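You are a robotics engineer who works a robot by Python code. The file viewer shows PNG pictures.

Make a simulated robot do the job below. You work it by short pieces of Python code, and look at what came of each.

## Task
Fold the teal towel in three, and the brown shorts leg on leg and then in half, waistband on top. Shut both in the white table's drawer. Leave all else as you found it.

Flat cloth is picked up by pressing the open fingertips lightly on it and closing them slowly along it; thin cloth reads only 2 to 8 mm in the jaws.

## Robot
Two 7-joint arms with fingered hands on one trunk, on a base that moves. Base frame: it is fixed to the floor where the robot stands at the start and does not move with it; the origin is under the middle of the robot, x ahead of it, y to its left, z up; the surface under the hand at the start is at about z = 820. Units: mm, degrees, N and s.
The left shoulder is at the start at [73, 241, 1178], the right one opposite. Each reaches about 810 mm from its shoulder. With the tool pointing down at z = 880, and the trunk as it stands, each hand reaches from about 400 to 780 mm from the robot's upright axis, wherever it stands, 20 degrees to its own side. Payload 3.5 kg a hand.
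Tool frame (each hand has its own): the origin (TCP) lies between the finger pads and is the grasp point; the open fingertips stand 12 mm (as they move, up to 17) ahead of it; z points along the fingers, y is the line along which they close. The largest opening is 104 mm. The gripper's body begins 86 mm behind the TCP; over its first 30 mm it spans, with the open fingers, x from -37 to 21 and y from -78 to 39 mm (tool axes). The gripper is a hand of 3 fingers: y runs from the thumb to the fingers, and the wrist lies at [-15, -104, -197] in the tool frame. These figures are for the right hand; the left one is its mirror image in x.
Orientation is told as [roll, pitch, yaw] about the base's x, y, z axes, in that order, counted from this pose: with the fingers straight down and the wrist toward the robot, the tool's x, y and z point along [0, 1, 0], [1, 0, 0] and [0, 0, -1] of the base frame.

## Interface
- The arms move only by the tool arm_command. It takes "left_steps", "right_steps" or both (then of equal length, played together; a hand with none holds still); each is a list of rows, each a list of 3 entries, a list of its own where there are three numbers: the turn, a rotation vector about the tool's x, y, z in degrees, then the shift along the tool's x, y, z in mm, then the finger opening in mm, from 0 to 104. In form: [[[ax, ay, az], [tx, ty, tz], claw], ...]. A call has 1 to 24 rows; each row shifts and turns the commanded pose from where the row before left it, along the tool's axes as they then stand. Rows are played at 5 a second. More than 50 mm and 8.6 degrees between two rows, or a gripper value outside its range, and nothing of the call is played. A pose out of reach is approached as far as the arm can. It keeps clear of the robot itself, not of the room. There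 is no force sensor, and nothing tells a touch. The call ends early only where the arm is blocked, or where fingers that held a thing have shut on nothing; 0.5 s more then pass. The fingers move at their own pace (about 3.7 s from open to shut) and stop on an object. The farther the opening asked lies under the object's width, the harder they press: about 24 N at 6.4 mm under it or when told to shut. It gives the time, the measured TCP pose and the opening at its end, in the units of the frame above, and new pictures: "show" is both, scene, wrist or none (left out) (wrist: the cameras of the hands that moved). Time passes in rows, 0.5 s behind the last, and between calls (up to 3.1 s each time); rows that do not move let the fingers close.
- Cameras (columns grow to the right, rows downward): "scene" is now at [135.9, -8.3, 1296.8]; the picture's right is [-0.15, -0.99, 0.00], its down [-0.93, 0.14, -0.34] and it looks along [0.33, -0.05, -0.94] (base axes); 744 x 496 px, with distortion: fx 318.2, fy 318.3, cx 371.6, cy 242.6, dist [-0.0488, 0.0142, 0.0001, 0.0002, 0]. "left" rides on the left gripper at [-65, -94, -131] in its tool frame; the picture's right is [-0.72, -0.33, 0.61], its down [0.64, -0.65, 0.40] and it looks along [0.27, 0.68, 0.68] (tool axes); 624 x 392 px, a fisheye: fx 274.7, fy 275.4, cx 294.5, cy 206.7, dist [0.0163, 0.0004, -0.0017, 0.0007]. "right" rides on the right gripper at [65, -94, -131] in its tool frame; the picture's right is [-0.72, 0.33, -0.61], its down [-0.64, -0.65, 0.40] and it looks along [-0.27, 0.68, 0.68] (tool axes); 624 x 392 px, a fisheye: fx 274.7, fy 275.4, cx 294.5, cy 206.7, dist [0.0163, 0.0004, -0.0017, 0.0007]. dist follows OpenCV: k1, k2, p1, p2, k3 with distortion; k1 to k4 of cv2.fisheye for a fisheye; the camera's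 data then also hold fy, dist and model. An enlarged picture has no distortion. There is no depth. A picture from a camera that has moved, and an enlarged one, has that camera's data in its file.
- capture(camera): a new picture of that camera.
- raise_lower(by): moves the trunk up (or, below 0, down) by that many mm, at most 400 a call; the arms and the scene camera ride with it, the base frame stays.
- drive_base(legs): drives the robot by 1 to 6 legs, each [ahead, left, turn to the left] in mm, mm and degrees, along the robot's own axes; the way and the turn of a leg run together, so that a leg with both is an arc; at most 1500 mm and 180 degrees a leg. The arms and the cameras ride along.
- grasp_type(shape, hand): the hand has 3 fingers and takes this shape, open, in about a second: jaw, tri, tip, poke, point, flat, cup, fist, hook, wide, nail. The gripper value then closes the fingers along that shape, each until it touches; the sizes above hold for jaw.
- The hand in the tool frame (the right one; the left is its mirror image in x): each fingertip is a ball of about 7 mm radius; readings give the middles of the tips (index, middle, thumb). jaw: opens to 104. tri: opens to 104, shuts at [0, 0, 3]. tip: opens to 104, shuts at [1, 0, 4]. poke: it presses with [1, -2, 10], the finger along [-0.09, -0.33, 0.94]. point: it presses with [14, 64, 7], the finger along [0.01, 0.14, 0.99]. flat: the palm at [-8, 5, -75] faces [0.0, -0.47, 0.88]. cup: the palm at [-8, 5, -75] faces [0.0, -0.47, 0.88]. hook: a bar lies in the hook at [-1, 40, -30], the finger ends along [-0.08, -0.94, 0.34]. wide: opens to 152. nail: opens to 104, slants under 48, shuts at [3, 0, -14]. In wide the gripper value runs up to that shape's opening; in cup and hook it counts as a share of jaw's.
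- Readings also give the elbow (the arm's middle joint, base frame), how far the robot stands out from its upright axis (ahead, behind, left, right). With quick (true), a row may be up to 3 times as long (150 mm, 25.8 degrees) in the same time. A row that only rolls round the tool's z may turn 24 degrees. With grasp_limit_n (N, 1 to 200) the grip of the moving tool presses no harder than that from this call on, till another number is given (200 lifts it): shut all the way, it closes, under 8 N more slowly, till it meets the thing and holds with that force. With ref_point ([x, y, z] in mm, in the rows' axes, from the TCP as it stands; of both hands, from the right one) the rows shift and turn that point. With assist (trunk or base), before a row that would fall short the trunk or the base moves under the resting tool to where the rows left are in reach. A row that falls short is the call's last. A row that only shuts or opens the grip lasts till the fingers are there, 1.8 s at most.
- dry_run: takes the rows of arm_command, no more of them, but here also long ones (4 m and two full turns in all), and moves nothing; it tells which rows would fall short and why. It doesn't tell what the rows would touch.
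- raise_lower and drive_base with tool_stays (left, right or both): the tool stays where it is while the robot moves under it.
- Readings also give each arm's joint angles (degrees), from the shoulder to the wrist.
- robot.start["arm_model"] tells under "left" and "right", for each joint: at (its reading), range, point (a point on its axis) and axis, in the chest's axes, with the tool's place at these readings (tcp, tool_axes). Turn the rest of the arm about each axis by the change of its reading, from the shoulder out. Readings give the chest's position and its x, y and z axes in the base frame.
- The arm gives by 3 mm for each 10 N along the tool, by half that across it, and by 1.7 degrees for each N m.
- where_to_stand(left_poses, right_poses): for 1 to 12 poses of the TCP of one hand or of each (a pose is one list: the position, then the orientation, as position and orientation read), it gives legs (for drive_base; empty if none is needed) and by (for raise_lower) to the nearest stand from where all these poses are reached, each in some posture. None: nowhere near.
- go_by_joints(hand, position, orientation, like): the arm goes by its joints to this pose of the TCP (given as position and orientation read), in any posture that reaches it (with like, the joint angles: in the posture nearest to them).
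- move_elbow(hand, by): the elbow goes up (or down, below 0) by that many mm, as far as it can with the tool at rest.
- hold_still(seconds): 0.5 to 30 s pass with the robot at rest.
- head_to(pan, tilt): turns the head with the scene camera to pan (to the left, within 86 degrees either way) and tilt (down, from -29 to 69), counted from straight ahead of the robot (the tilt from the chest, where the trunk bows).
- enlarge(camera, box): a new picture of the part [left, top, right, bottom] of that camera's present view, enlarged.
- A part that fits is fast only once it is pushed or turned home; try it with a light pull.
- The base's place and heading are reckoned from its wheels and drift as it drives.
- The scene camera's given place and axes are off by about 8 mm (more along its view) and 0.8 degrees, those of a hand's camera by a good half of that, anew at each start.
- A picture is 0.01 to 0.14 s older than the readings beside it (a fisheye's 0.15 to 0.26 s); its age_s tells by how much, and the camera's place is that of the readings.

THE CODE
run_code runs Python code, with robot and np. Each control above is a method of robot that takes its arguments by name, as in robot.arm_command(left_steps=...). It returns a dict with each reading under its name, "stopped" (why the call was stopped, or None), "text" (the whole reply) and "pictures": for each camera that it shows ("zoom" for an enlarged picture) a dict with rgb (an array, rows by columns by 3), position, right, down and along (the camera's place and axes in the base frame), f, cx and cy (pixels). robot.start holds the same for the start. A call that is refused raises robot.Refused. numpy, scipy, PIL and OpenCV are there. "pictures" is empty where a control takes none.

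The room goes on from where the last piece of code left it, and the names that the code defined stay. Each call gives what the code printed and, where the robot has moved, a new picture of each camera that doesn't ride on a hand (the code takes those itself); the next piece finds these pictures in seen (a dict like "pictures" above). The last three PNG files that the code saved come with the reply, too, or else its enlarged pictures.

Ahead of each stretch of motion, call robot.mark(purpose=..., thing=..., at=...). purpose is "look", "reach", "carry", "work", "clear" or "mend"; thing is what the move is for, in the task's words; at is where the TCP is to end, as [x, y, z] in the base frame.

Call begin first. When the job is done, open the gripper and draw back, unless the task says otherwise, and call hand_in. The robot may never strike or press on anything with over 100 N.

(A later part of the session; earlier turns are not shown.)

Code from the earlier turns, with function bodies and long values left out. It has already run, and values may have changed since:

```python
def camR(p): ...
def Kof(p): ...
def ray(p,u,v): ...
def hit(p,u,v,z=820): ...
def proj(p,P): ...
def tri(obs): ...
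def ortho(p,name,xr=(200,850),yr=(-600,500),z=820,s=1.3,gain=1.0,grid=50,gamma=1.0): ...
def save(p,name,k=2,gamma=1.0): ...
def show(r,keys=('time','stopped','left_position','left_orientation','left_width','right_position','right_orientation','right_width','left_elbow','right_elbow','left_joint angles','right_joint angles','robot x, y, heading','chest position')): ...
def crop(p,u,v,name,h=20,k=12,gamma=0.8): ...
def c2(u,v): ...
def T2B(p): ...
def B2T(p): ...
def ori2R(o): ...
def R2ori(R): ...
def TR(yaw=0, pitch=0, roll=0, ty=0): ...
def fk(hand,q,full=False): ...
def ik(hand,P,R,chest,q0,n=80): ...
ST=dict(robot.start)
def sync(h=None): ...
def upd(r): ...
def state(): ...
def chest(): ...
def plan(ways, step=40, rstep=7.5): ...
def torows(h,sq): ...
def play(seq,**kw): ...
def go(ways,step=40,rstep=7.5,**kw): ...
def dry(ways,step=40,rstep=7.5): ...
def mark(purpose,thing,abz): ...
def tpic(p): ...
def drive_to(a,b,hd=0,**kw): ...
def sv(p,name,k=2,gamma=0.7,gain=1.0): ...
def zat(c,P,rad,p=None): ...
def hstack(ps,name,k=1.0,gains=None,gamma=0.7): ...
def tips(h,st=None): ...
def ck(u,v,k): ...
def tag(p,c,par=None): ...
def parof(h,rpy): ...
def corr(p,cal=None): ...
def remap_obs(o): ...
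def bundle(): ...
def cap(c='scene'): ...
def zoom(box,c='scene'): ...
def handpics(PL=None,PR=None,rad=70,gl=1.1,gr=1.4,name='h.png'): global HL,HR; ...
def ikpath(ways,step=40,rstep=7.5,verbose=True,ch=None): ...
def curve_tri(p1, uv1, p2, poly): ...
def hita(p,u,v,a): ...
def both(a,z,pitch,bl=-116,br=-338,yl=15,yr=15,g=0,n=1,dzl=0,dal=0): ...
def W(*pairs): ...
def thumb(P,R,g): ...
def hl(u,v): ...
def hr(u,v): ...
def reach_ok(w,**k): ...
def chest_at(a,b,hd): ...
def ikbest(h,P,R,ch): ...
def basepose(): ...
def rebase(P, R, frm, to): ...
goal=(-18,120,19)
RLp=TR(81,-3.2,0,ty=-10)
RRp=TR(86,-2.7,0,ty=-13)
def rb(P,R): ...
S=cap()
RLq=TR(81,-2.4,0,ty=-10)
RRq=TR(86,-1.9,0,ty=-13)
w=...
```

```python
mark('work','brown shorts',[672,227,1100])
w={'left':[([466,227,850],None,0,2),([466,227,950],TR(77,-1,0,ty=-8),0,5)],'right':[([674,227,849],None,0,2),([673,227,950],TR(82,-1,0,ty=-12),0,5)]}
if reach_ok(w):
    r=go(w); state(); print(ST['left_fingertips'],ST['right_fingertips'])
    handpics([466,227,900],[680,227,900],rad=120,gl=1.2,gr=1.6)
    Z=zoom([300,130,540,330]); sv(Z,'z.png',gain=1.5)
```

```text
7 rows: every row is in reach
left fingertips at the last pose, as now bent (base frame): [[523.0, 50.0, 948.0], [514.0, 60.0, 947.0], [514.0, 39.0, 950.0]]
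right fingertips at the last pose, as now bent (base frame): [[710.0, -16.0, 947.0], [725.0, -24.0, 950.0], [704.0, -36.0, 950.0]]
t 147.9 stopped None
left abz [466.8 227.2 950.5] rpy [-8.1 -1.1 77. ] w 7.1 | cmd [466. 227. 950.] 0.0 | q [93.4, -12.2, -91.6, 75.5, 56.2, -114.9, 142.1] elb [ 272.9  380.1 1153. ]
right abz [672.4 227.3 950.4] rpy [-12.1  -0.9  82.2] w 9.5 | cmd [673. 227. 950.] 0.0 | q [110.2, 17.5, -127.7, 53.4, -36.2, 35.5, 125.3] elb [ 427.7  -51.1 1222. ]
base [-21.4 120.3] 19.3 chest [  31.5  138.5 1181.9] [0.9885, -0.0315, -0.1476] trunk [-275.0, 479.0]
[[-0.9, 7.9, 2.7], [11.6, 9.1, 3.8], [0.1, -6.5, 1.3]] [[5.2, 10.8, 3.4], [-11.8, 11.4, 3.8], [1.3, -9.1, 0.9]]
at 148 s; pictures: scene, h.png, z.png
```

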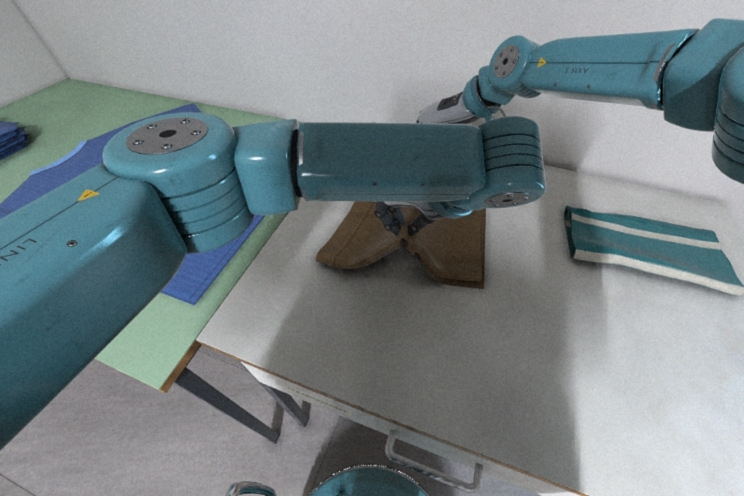

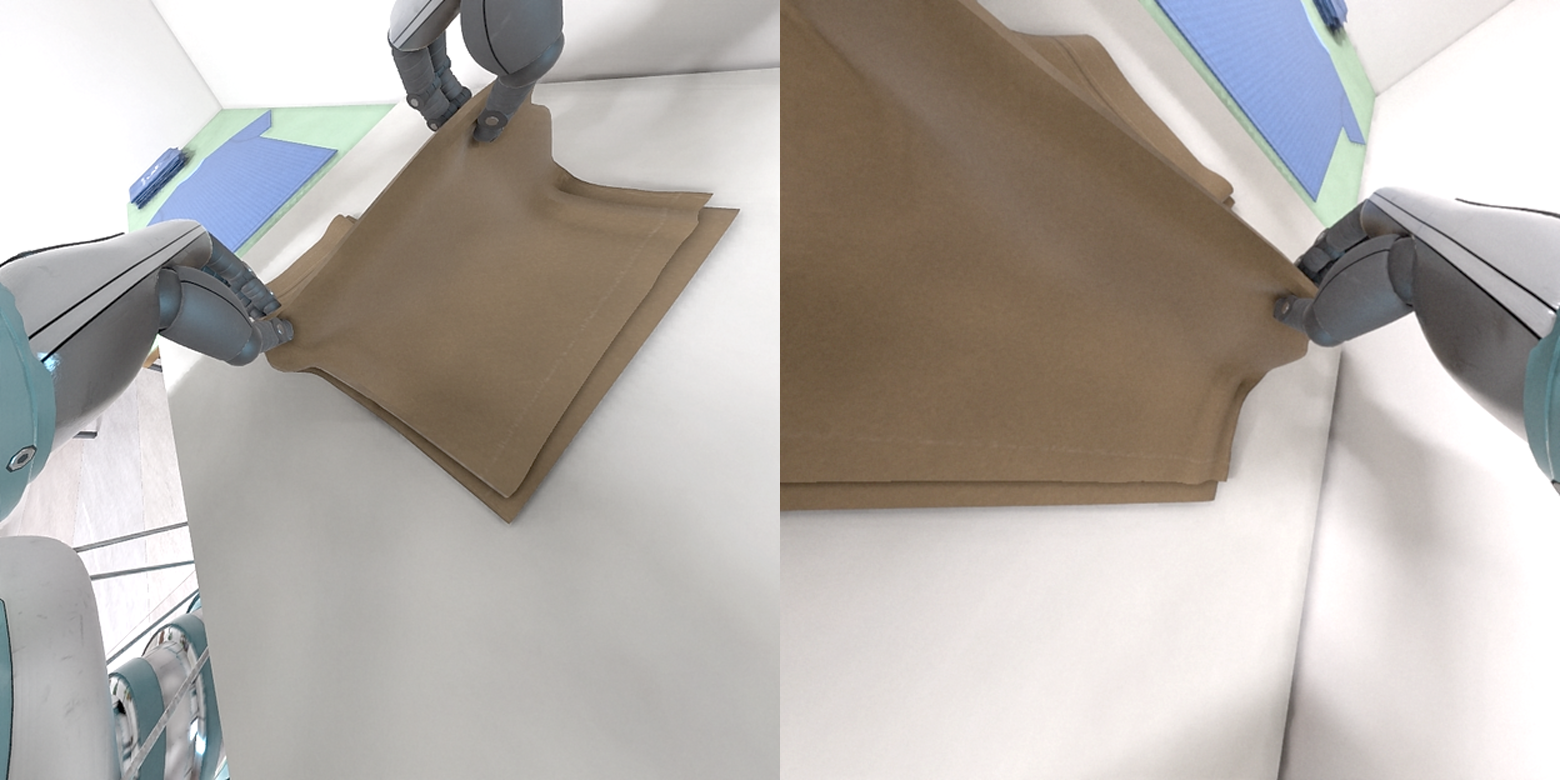

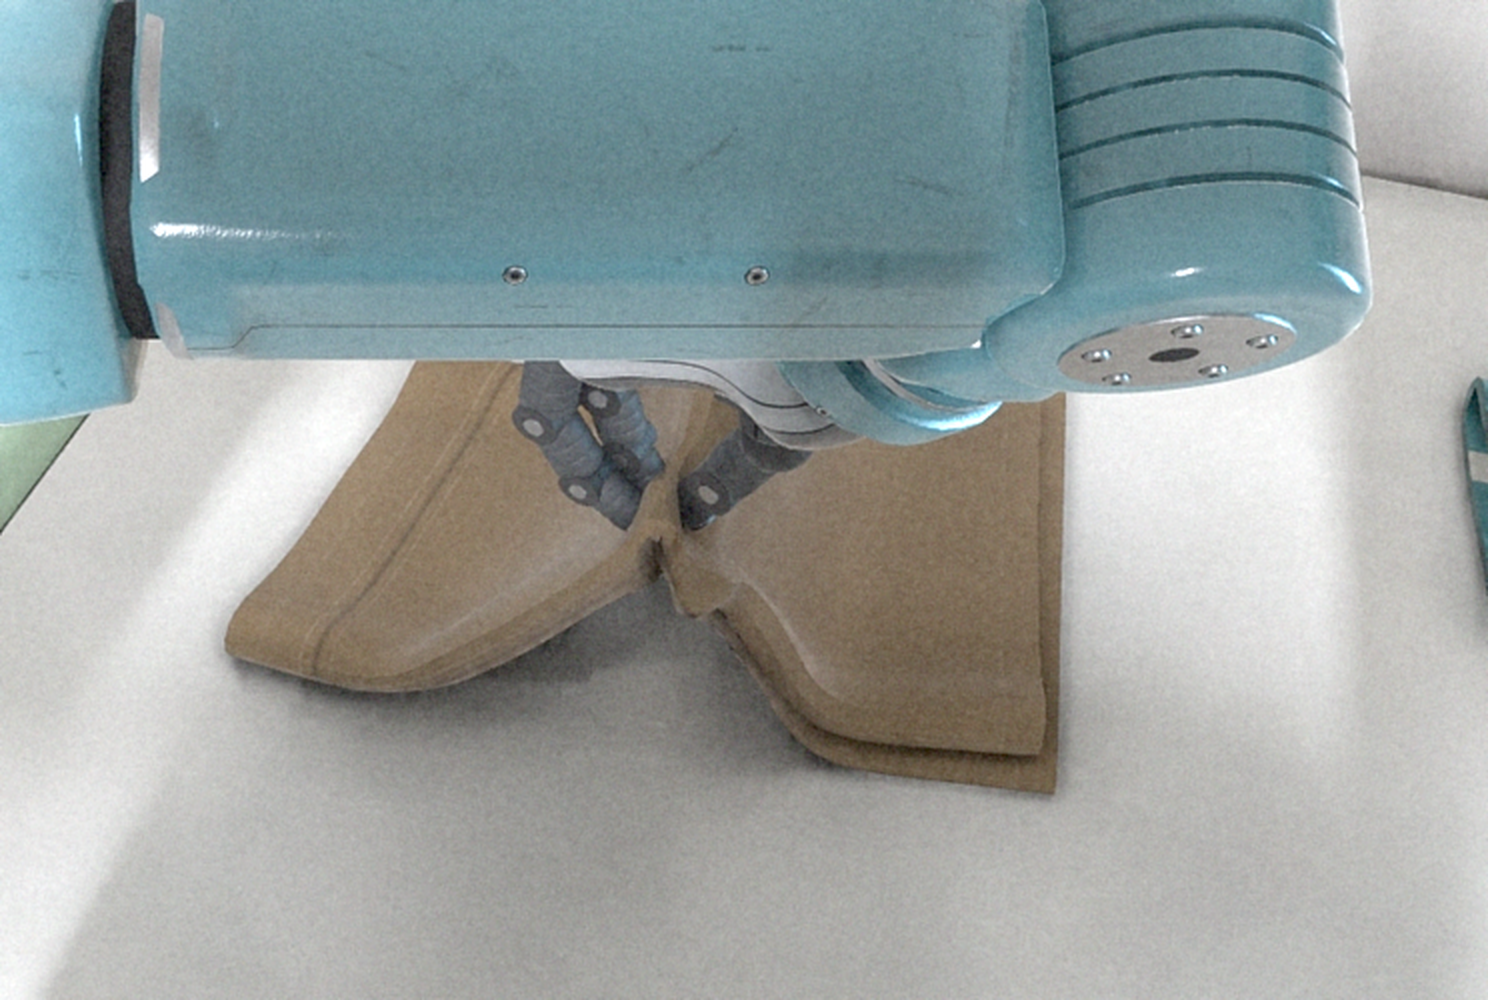

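```python
def pair(M,phi,z,d=103.5,yl=0,yr=0,pitch=0,tyl=0,tyr=0,n=1,g=0):
    v=np.array([np.cos(np.radians(-phi)),np.sin(np.radians(-phi))]); M=np.array(M,float)
    return ([*(M-d*v),z],TR(90-phi+yl,pitch,0,ty=tyl),g,n),([*(M+d*v),z],TR(90-phi+yr,pitch,0,ty=tyr),g,n)
w=W(pair([570,235],8,1030,yl=-15,yr=-8,tyl=-8,tyr=-10,n=4),pair([572,250],20,1088,yl=-14,yr=-6,tyl=-6,tyr=-8,n=3),pair([585,295],45,1092,yl=-11,yr=-4,tyl=-3,tyr=-4,n=5),pair([596,335],70.7,1092,yl=-8,yr=0,pitch=-5,n=5))
ikpath(w); dry(w)
```

```text
left worst 0.0 q [107.4  25.4 -84.5  79.8  65.1 -72.   49.7] elbow [ 202.6  562.1 1225.5]
right worst 100.2 q [ 132.5   15.1 -145.    61.4  -19.3   34.3  170. ] elbow [ 393.5  -56.6 1324.7]
17 rows: right hand would fall short: row 13, 14, 15, 16, 17 (row 13: joint 5, 7 at its end (1 is at the shoulder); short by 7.0 mm and 4.0 degrees; another posture of the arm reaches the last pose; with assist the robot looks for a place from which the rows are in reach)
left fingertips at the last pose, as now bent (base frame): [[688.0, 200.0, 1091.0], [691.0, 212.0, 1091.0], [673.0, 204.0, 1091.0]]
right fingertips at the last pose, as now bent (base frame): [[684.0, 1.0, 1091.0], [684.0, -15.0, 1090.0], [664.0, -2.0, 1091.0]]
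at 148 s; pictures: scene
```

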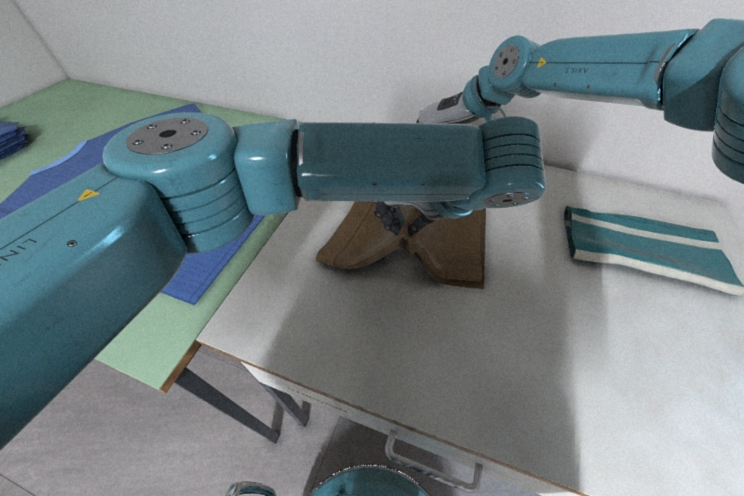

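```python
import io,contextlib
def dryq(w,**k):
    with contextlib.redirect_stdout(io.StringIO()): r=dry(w,**k)
    return r['text'].split('\n')[0][:130]
res={}
for P in (-30,-40,-50,-60):
  for phim in (25,40,55):
    w=W(pair([570,235],8,1030,yl=-15,yr=-8,tyl=-8,tyr=-10,pitch=P*0.35,n=4),
        pair([572+phim*0.3,235+phim*1.4],phim,1092,yl=-12,yr=-5,tyl=-4,tyr=-5,pitch=P,n=5),
        pair([596,335],70.7,1092,yl=-6,yr=0,pitch=min(-30,P*0.8),n=4))
    res[(P,phim)]=w
    w2={h:w[h]+[pair([560,320],70.7,1060,yl=-6,pitch=0)[i]] for i,h in enumerate(('left','right'))}
    print(P,phim,'|',dryq(w),'||',dryq(w2))
```

```text
-30 25 | every row is in reach || every row is in reach
-30 40 | right hand would fall short: row 10, 11, 12, 13 (row 10: joint 5, 7 at its end (1 is at the shoulder); short by 6.0 mm and 4.0 deg || right hand would fall short: row 10, 11, 12, 13, 15 (row 10: joint 5, 7 at its end (1 is at the shoulder); short by 6.0 mm and 4.0
-30 55 | right hand would fall short: row 10, 11, 12, 13, 14, 15 (row 10: joint 5, 7 at its end (1 is at the shoulder); short by 9.0 mm and || right hand would fall short: row 10, 11, 12, 13, 14, 15, 17 (row 10: joint 5, 7 at its end (1 is at the shoulder); short by 9.0 mm
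-40 25 | every row is in reach || every row is in reach
-40 40 | every row is in reach || every row is in reach
-40 55 | every row is in reach || every row is in reach
-50 25 | every row is in reach || every row is in reach
-50 40 | every row is in reach || every row is in reach
-50 55 | every row is in reach || every row is in reach
-60 25 | every row is in reach || every row is in reach
-60 40 | every row is in reach || every row is in reach
-60 55 | every row is in reach || every row is in reach
at 148 s; pictures: scene
```

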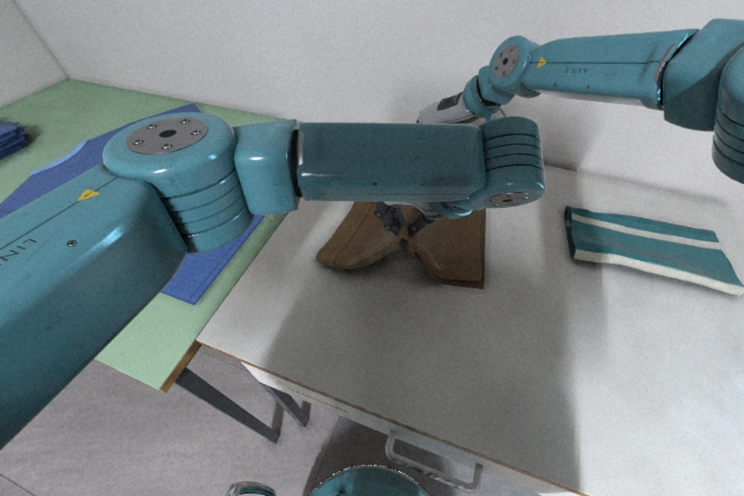

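```python
P,phim=-44,32
w=W(pair([570,232],6,1030,yl=-15,yr=-8,tyl=-8,tyr=-10,pitch=-15,n=4),
    pair([572+phim*0.3,235+phim*1.4],phim,1090,yl=-12,yr=-5,tyl=-4,tyr=-5,pitch=P,n=6),
    pair([596,335],70.7,1090,yl=-6,yr=0,pitch=-30,n=8))
mark('work','brown shorts',w['right'][-1][0])
if reach_ok(w):
    r=go(w); state(); print(ST['left_fingertips'],ST['right_fingertips'])
    handpics([596,335,970],[596,335,970],rad=220,gl=1.2,gr=1.6)
```

```text
18 rows: every row is in reach
left fingertips at the last pose, as now bent (base frame): [[688.0, 200.0, 1092.0], [691.0, 212.0, 1093.0], [674.0, 203.0, 1086.0]]
right fingertips at the last pose, as now bent (base frame): [[684.0, 1.0, 1094.0], [684.0, -15.0, 1093.0], [666.0, -3.0, 1085.0]]
t 152.4 stopped None
left abz [ 562.4  432.1 1090.9] rpy [ -0.1 -30.2  13. ] w 7.1 | cmd [ 561.8  432.7 1090. ] 0.0 | q [125.1, 29.7, -118.5, 103.4, 35.2, -54.5, 97.0] elb [ 167.  575. 1288.]
right abz [ 628.9  238.1 1090.1] rpy [ -0.  -29.8  19.5] w 8.5 | cmd [ 630.2  237.3 1090. ] 0.0 | q [129.1, 24.4, -123.5, 102.5, 38.8, -58.6, 104.0] elb [ 402.2  -96.3 1308. ]
base [-21.4 120.3] 19.3 chest [  32.   138.9 1180.4] [0.9883, -0.0316, -0.149] trunk [-275.0, 479.0]
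[[-1.1, 9.2, 2.8], [11.6, 9.1, 3.8], [-0.8, -6.6, 0.8]] [[4.0, 9.8, 2.9], [-11.8, 11.4, 3.8], [-2.3, -9.4, 1.0]]
at 153 s; pictures: scene, h.png
```

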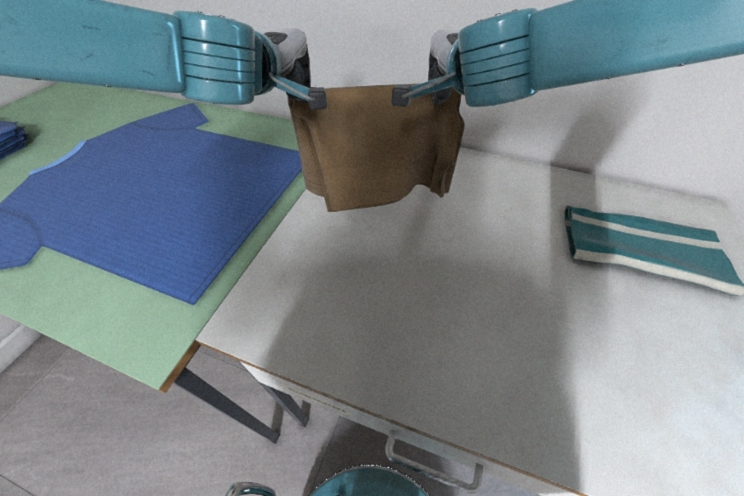

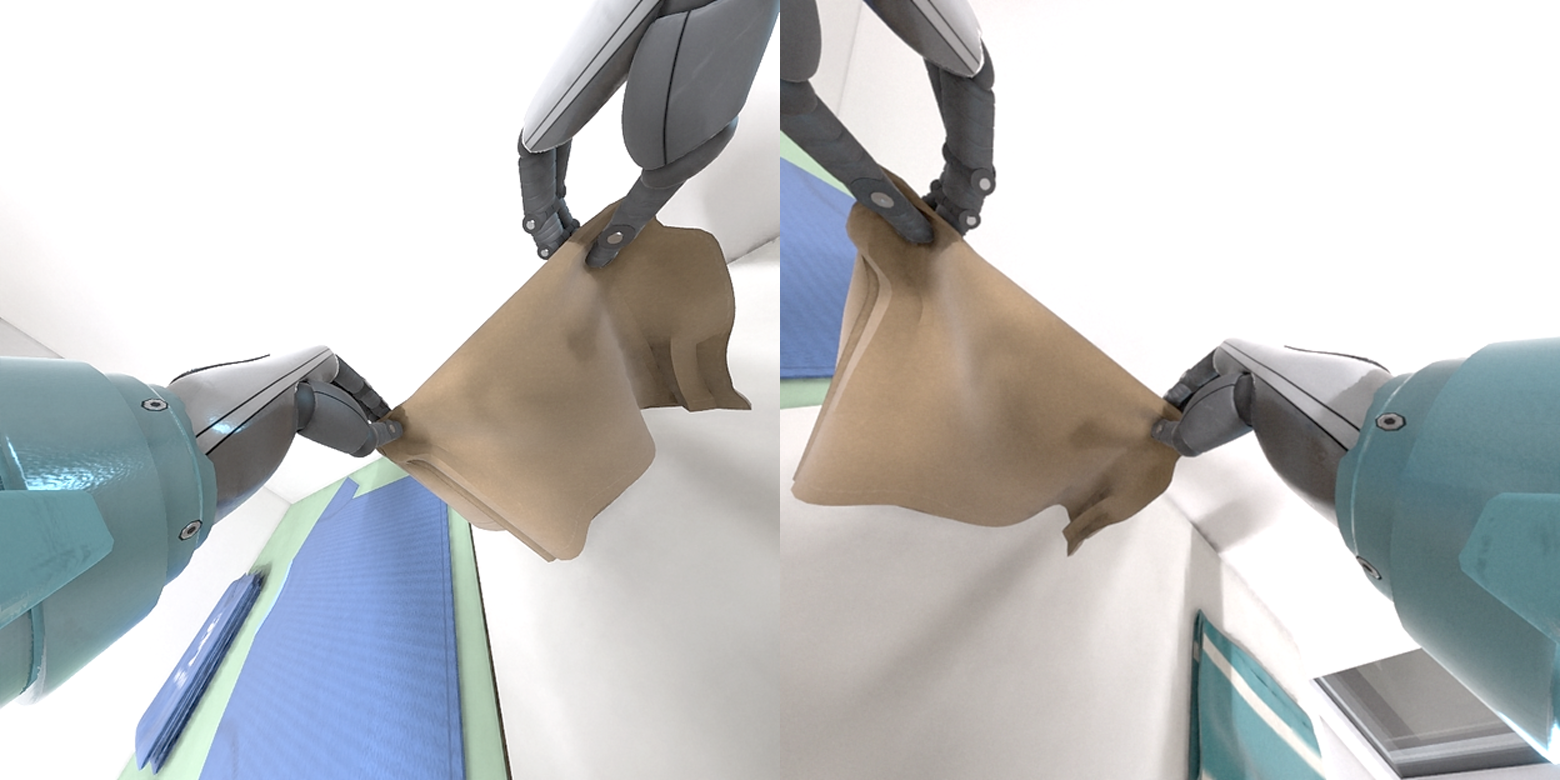

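```python
mark('work','brown shorts',[540,160,1075])
r=drive_to(-150,262,0); state()
def pr2(a,z,pitch,n=1,tyl=-8,tyr=-24,b=263,yl=-6,yr=-3): return pair([a,b],90,z,yl=yl,yr=yr,pitch=pitch,tyl=tyl,tyr=tyr,n=n)
w=W(pr2(545,1072,-22,n=4))
if reach_ok(w):
    r=go(w); state()
    handpics([545,250,950],[545,200,950],rad=200,gl=1.2,gr=1.6)
    Z=zoom([260,70,500,270]); sv(Z,'z.png',gain=1.5)
```

```text
t 154.6 stopped None
left abz [ 506.5  359.2 1091.4] rpy [ -0.1 -30.3  -6.7] w 7.1 | cmd [ 506.5  359.2 1091.4] 0.0 | q [125.1, 29.8, -118.5, 103.4, 35.2, -54.4, 97.0] elb [ 183.3  627.4 1288. ]
right abz [ 503.8  153.9 1090.4] rpy [  0.  -29.8  -0.2] w 8.2 | cmd [ 503.8  153.9 1090.4] 0.0 | q [129.1, 24.4, -123.5, 102.5, 38.8, -58.5, 103.9] elb [ 177.9  -83.8 1308. ]
base [-142.2  264.1] -0.6000000000000014 chest [ -91.8  262.1 1180.4] [0.9197, -0.3633, -0.1489] trunk [-274.0, 480.0]
4 rows: every row is in reach
left fingertips at the last pose, as now bent (base frame): [[648.0, 141.0, 1073.0], [654.0, 151.0, 1071.0], [634.0, 148.0, 1069.0]]
right fingertips at the last pose, as now bent (base frame): [[577.0, -48.0, 1072.0], [570.0, -61.0, 1077.0], [557.0, -45.0, 1069.0]]
t 156.0 stopped None
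left abz [ 544.7  365.4 1072. ] rpy [ -8.  -22.2  -6.1] w 7.1 | cmd [ 545.   366.5 1072. ] 0.0 | q [121.6, 28.5, -118.8, 87.6, 51.6, -38.0, 84.0] elb [ 190.9  621.7 1275. ]
right abz [ 544.4  159.7 1071.6] rpy [-23.9 -21.9  -3.3] w 7.5 | cmd [ 545.   159.5 1072. ] 0.0 | q [120.2, 3.4, -120.4, 71.1, 55.1, -73.9, 77.4] elb [ 211.    25.3 1277. ]
base [-142.5  264.5] -0.6000000000000014 chest [ -92.7  262.1 1181.9] [0.9198, -0.3637, -0.1474] trunk [-274.0, 480.0]
at 157 s; pictures: scene, h.png, z.png
```

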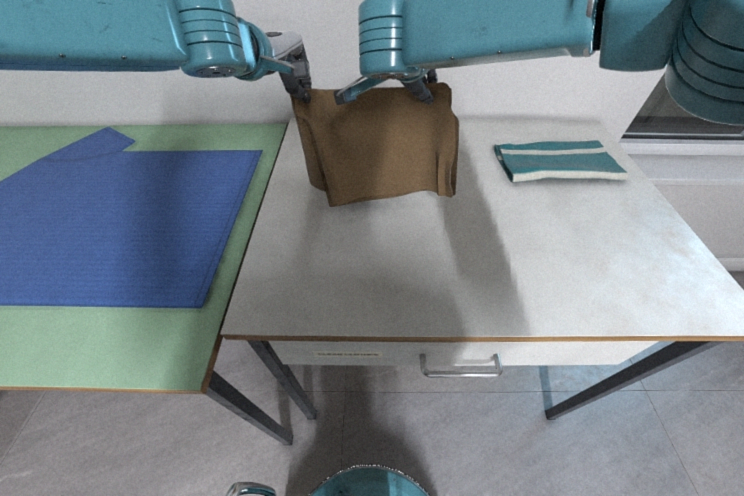

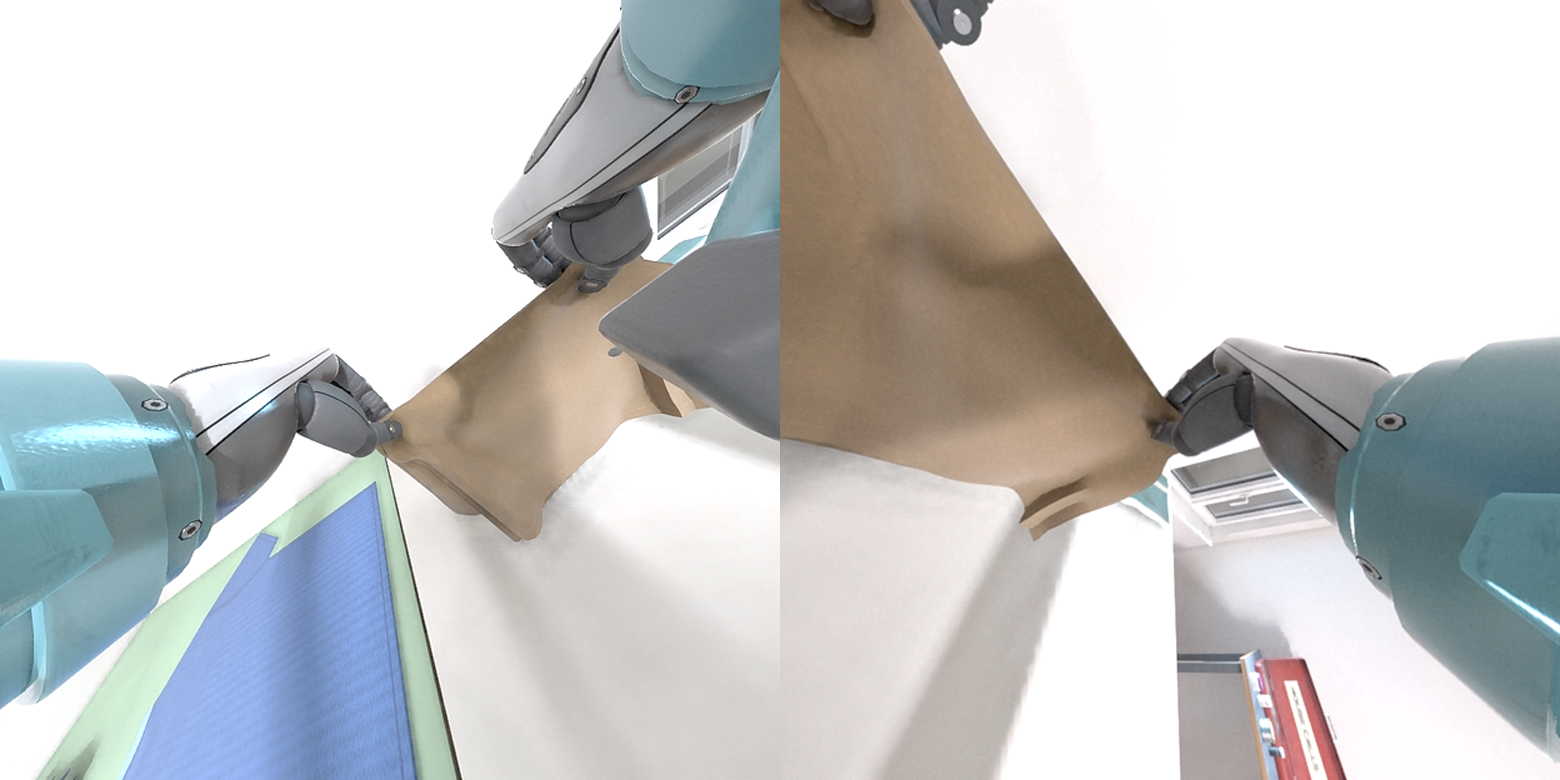

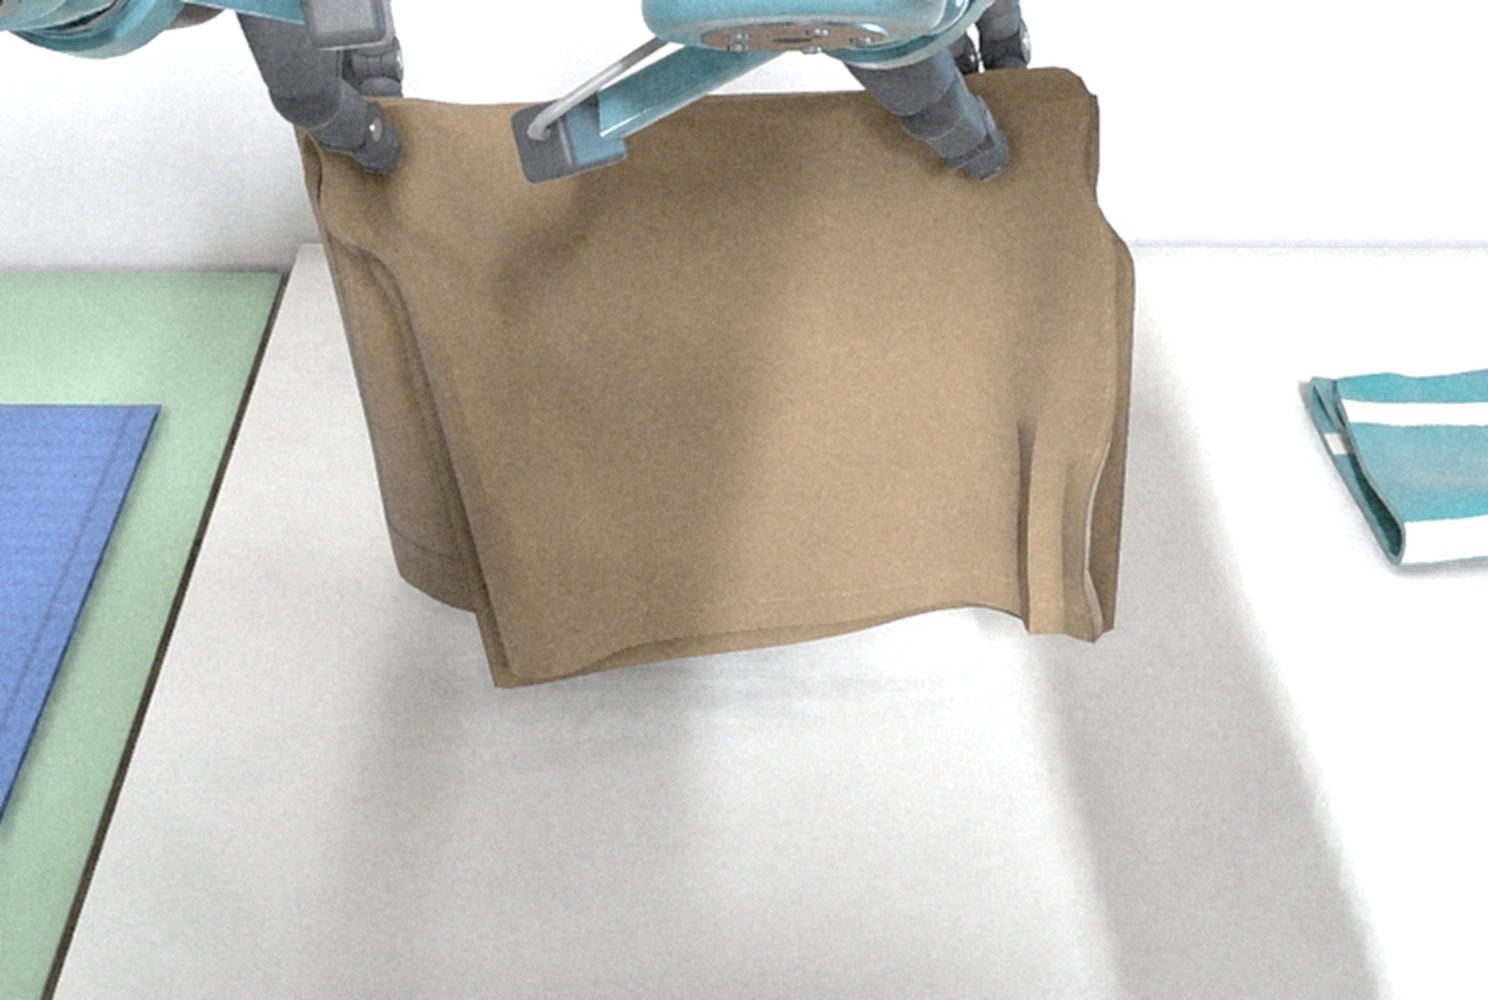

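```python
state()
p=cap('scene'); sv(p,'s.png',2)
```

```text
t 156.0 stopped None
left abz [ 544.7  365.4 1072. ] rpy [ -8.  -22.2  -6.1] w 7.1 | cmd [ 545.   366.5 1072. ] 0.0 | q [121.6, 28.5, -118.8, 87.6, 51.6, -38.0, 84.0] elb [ 190.9  621.7 1275. ]
right abz [ 544.4  159.7 1071.6] rpy [-23.9 -21.9  -3.3] w 7.5 | cmd [ 545.   159.5 1072. ] 0.0 | q [120.2, 3.4, -120.4, 71.1, 55.1, -73.9, 77.4] elb [ 211.    25.3 1277. ]
base [-142.5  264.5] -0.6000000000000014 chest [ -92.7  262.1 1181.9] [0.9198, -0.3637, -0.1474] trunk [-274.0, 480.0]
at 158 s; pictures: s.png
```

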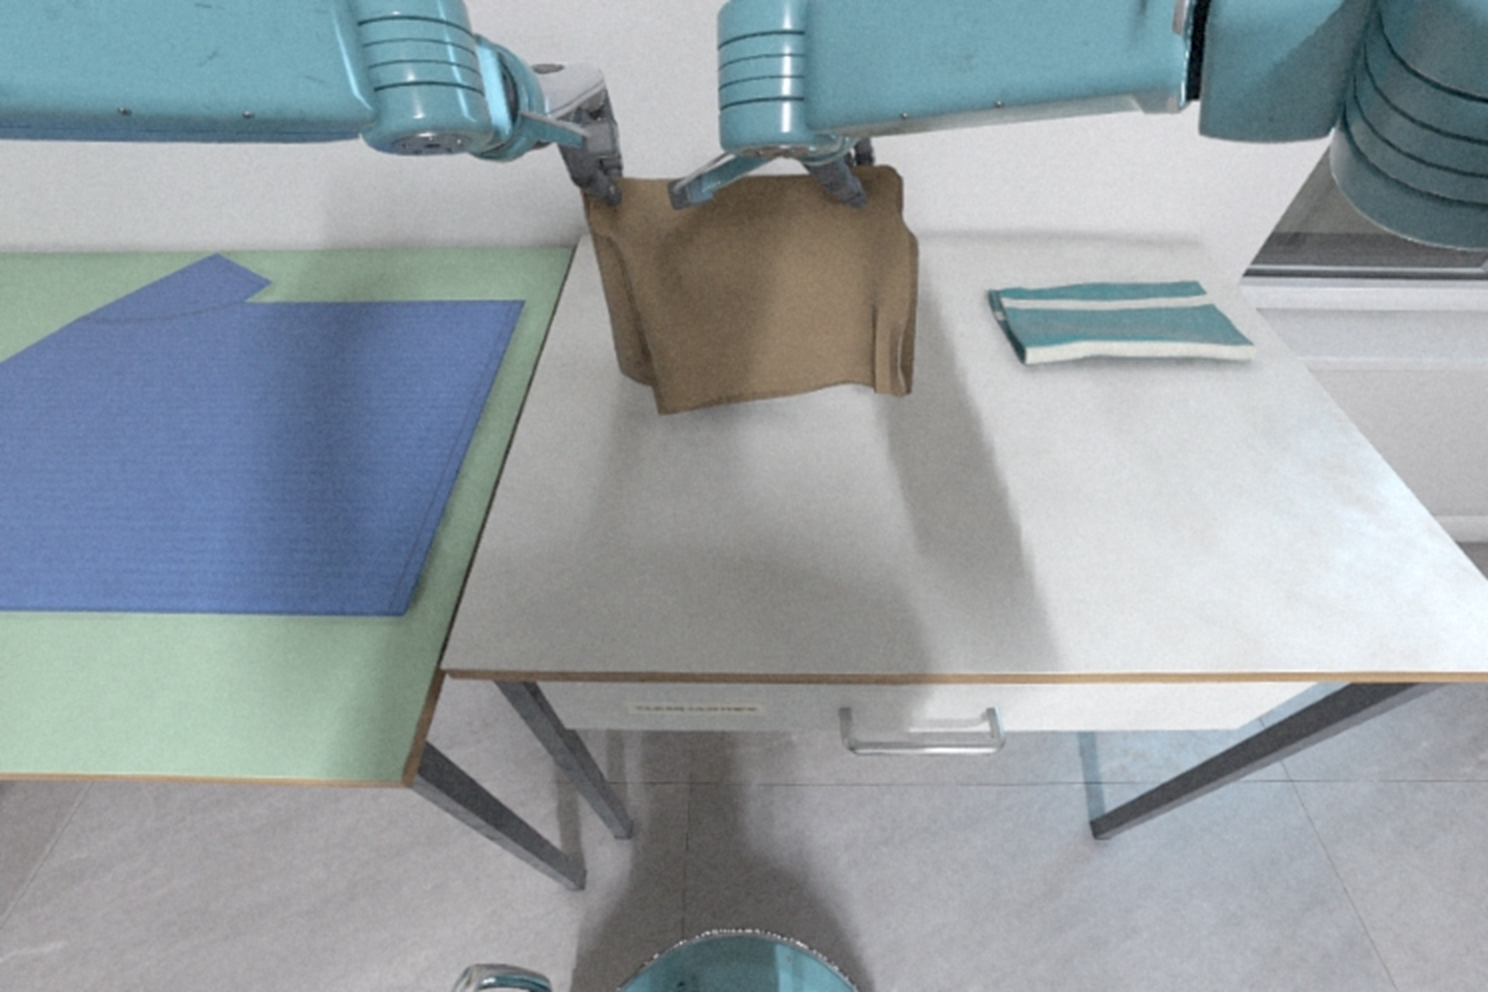

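```python
state()
w=W(pr2(535,1045,-22),pr2(490,1010,-24),pr2(430,965,-27,tyr=-22),pr2(370,915,-30,tyr=-19),pr2(315,872,-33,tyr=-16),pr2(268,849,-35,tyr=-13))
print(reach_ok(w)); ikpath(w)
print(dry(w)['text'][:800])
z=zoom([270,60,490,230]); sv(z,'z.png',1.5)
```

```text
t 156.0 stopped None
left abz [ 544.7  365.4 1072. ] rpy [ -8.  -22.2  -6.1] w 7.1 | cmd [ 545.   366.5 1072. ] 0.0 | q [121.6, 28.5, -118.8, 87.6, 51.6, -38.0, 84.0] elb [ 190.9  621.7 1275. ]
right abz [ 544.4  159.7 1071.6] rpy [-23.9 -21.9  -3.3] w 7.5 | cmd [ 545.   159.5 1072. ] 0.0 | q [120.2, 3.4, -120.4, 71.1, 55.1, -73.9, 77.4] elb [ 211.    25.3 1277. ]
base [-142.5  264.5] -0.6000000000000014 chest [ -92.7  262.1 1181.9] [0.9198, -0.3637, -0.1474] trunk [-274.0, 480.0]
11 rows: every row is in reach
left fingertips at the last pose, as now bent (base frame): [[389.0, 241.0, 852.0], [395.0, 251.0, 851.0], [376.0, 247.0, 845.0]]
right fingertips at the last pose, as now bent (base frame): [[317.0, 52.0, 851.0], [312.0, 38.0, 854.0], [300.0, 53.0, 843.0]]
True
left worst 0.0 q [  78.8   36.5 -131.9  133.1  -31.3  -93.8  121.9] elbow [ 164.8  662.4 1074.9]
right worst 10.2 q [ 101.2   -9.3 -145.   123.7   34.3 -113.   154.1] elbow [ 221.1   83.2 1169.6]
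11 rows: every row is in reach
left fingertips at the last pose, as now bent (base frame): [[389.0, 241.0, 852.0], [395.0, 251.0, 851.0], [376.0, 247.0, 845.0]]
right fingertips at the last pose, as now bent (base frame): [[317.0, 52.0, 851.0], [312.0, 38.0, 854.0], [300.0, 53.0, 843.0]]
every row is in reach
left fingertips at the last pose, as now bent (base frame): [[389.0, 241.0, 852.0], [395.0, 251.0, 851.0], [376.0, 247.0, 845.0]]
right fingertips at the last pose, as now bent (base frame): [[317.0, 52.0, 851.0], [312.0, 38.0, 854.0], [300.0, 53.0, 843.0]]
at 158 s; pictures: scene, z.png
```

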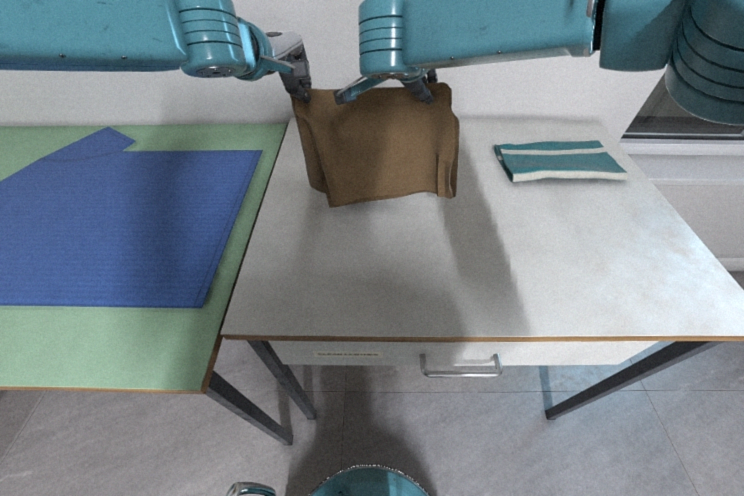

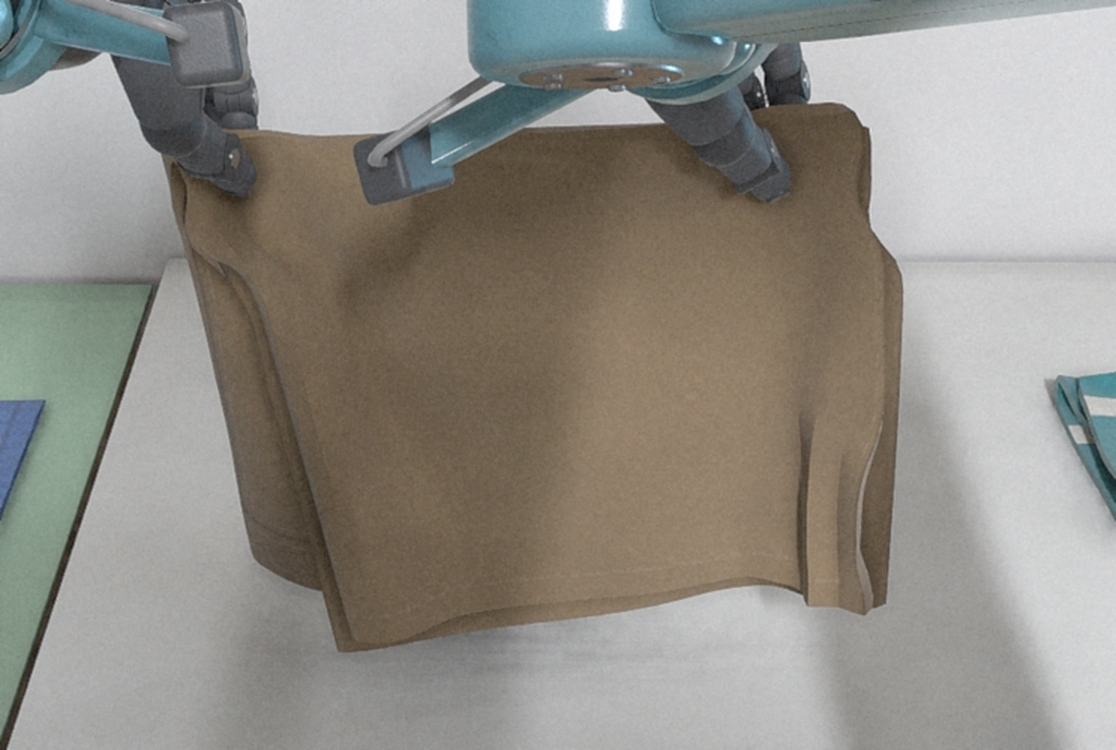

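```python
w=W(pr2(538,1047,-22,n=2),pr2(495,1020,-24,n=2,tyr=-23),pr2(440,975,-27,n=3,tyr=-21),pr2(380,922,-30,n=3,tyr=-18),pr2(325,876,-33,n=3,tyr=-15),pr2(280,851,-35,n=3,tyr=-12))
if reach_ok(w):
    mark('work','brown shorts',[280,263,851])
    r=go(w); state()
p=cap('scene'); sv(p,'s.png',2)
handpics(rad=110)
```

```text
16 rows: every row is in reach
left fingertips at the last pose, as now bent (base frame): [[400.0, 237.0, 854.0], [406.0, 247.0, 853.0], [387.0, 243.0, 847.0]]
right fingertips at the last pose, as now bent (base frame): [[329.0, 48.0, 853.0], [323.0, 34.0, 856.0], [312.0, 49.0, 845.0]]
t 161.7 stopped None
left abz [278.8 366.1 852.4] rpy [ -8.2 -35.1  -6. ] w 7.1 | cmd [280.  366.5 851. ] 0.0 | q [74.8, 40.4, -124.7, 132.7, -31.9, -89.0, 117.1] elb [ 150.1  677.8 1064. ]
right abz [280.  159.6 851.6] rpy [-12.1 -35.   -2.8] w 7.5 | cmd [280.  159.5 851. ] 0.0 | q [100.0, -7.2, -145.8, 123.5, 29.1, -115.0, 152.9] elb [ 223.7   73.  1161. ]
base [-142.5  264.5] -0.6000000000000014 chest [ -92.2  262.2 1180.4] [0.9196, -0.3636, -0.1487] trunk [-274.0, 480.0]
at 162 s; pictures: scene, s.png, h.png
```

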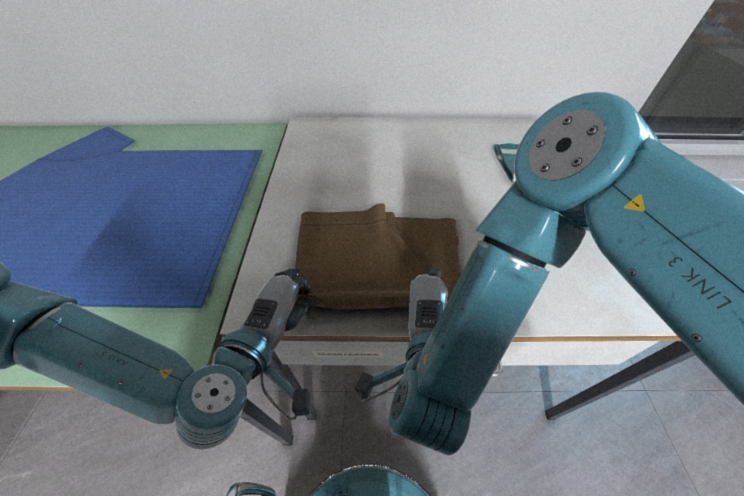

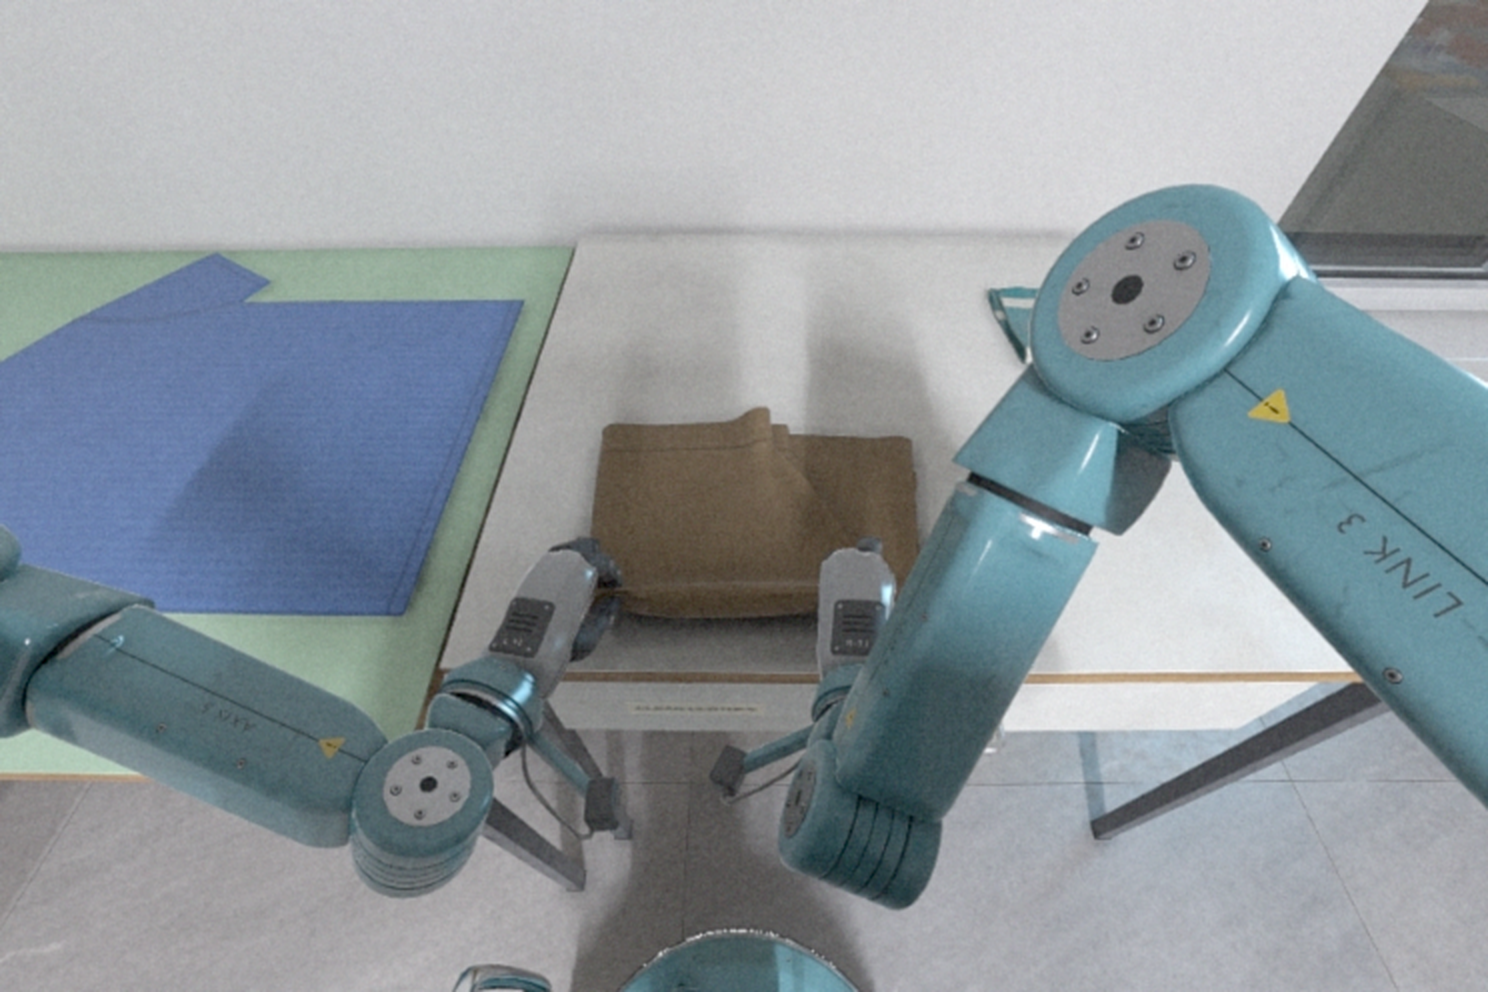

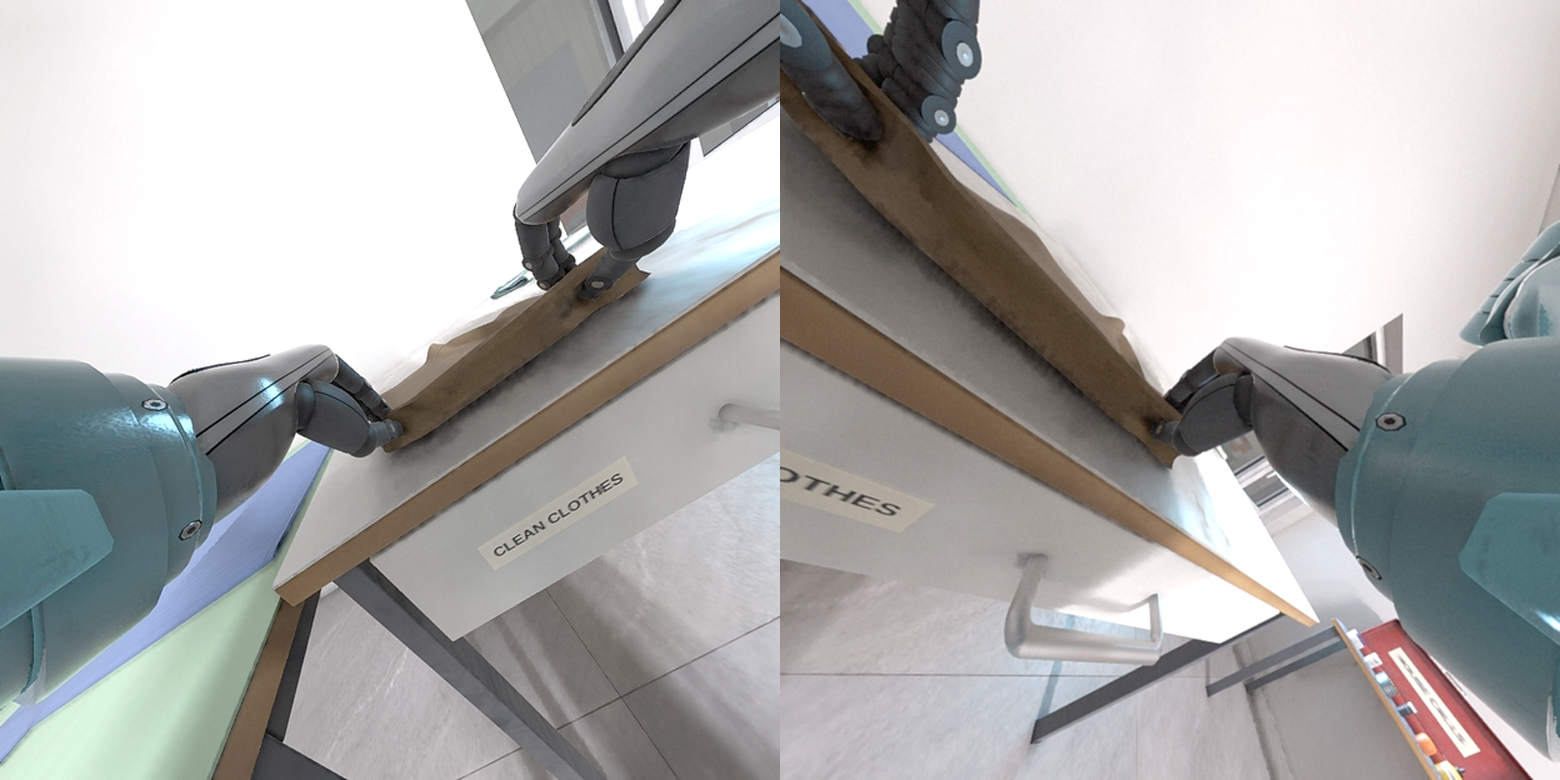

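```python
z=zoom([285,185,475,320]); sv(z,'z.png',1.4,gamma=0.6,gain=1.2)
ortho(z,'o.png',xr=(220,620),yr=(20,460),z=830,s=2.5,gain=1.3,gamma=0.6)
z2=zoom([350,190,430,260]); sv(z2,'z2.png',1.2,gamma=0.6,gain=1.3)
```

```text
at 162 s; pictures: z.png, o.png, z2.png
```

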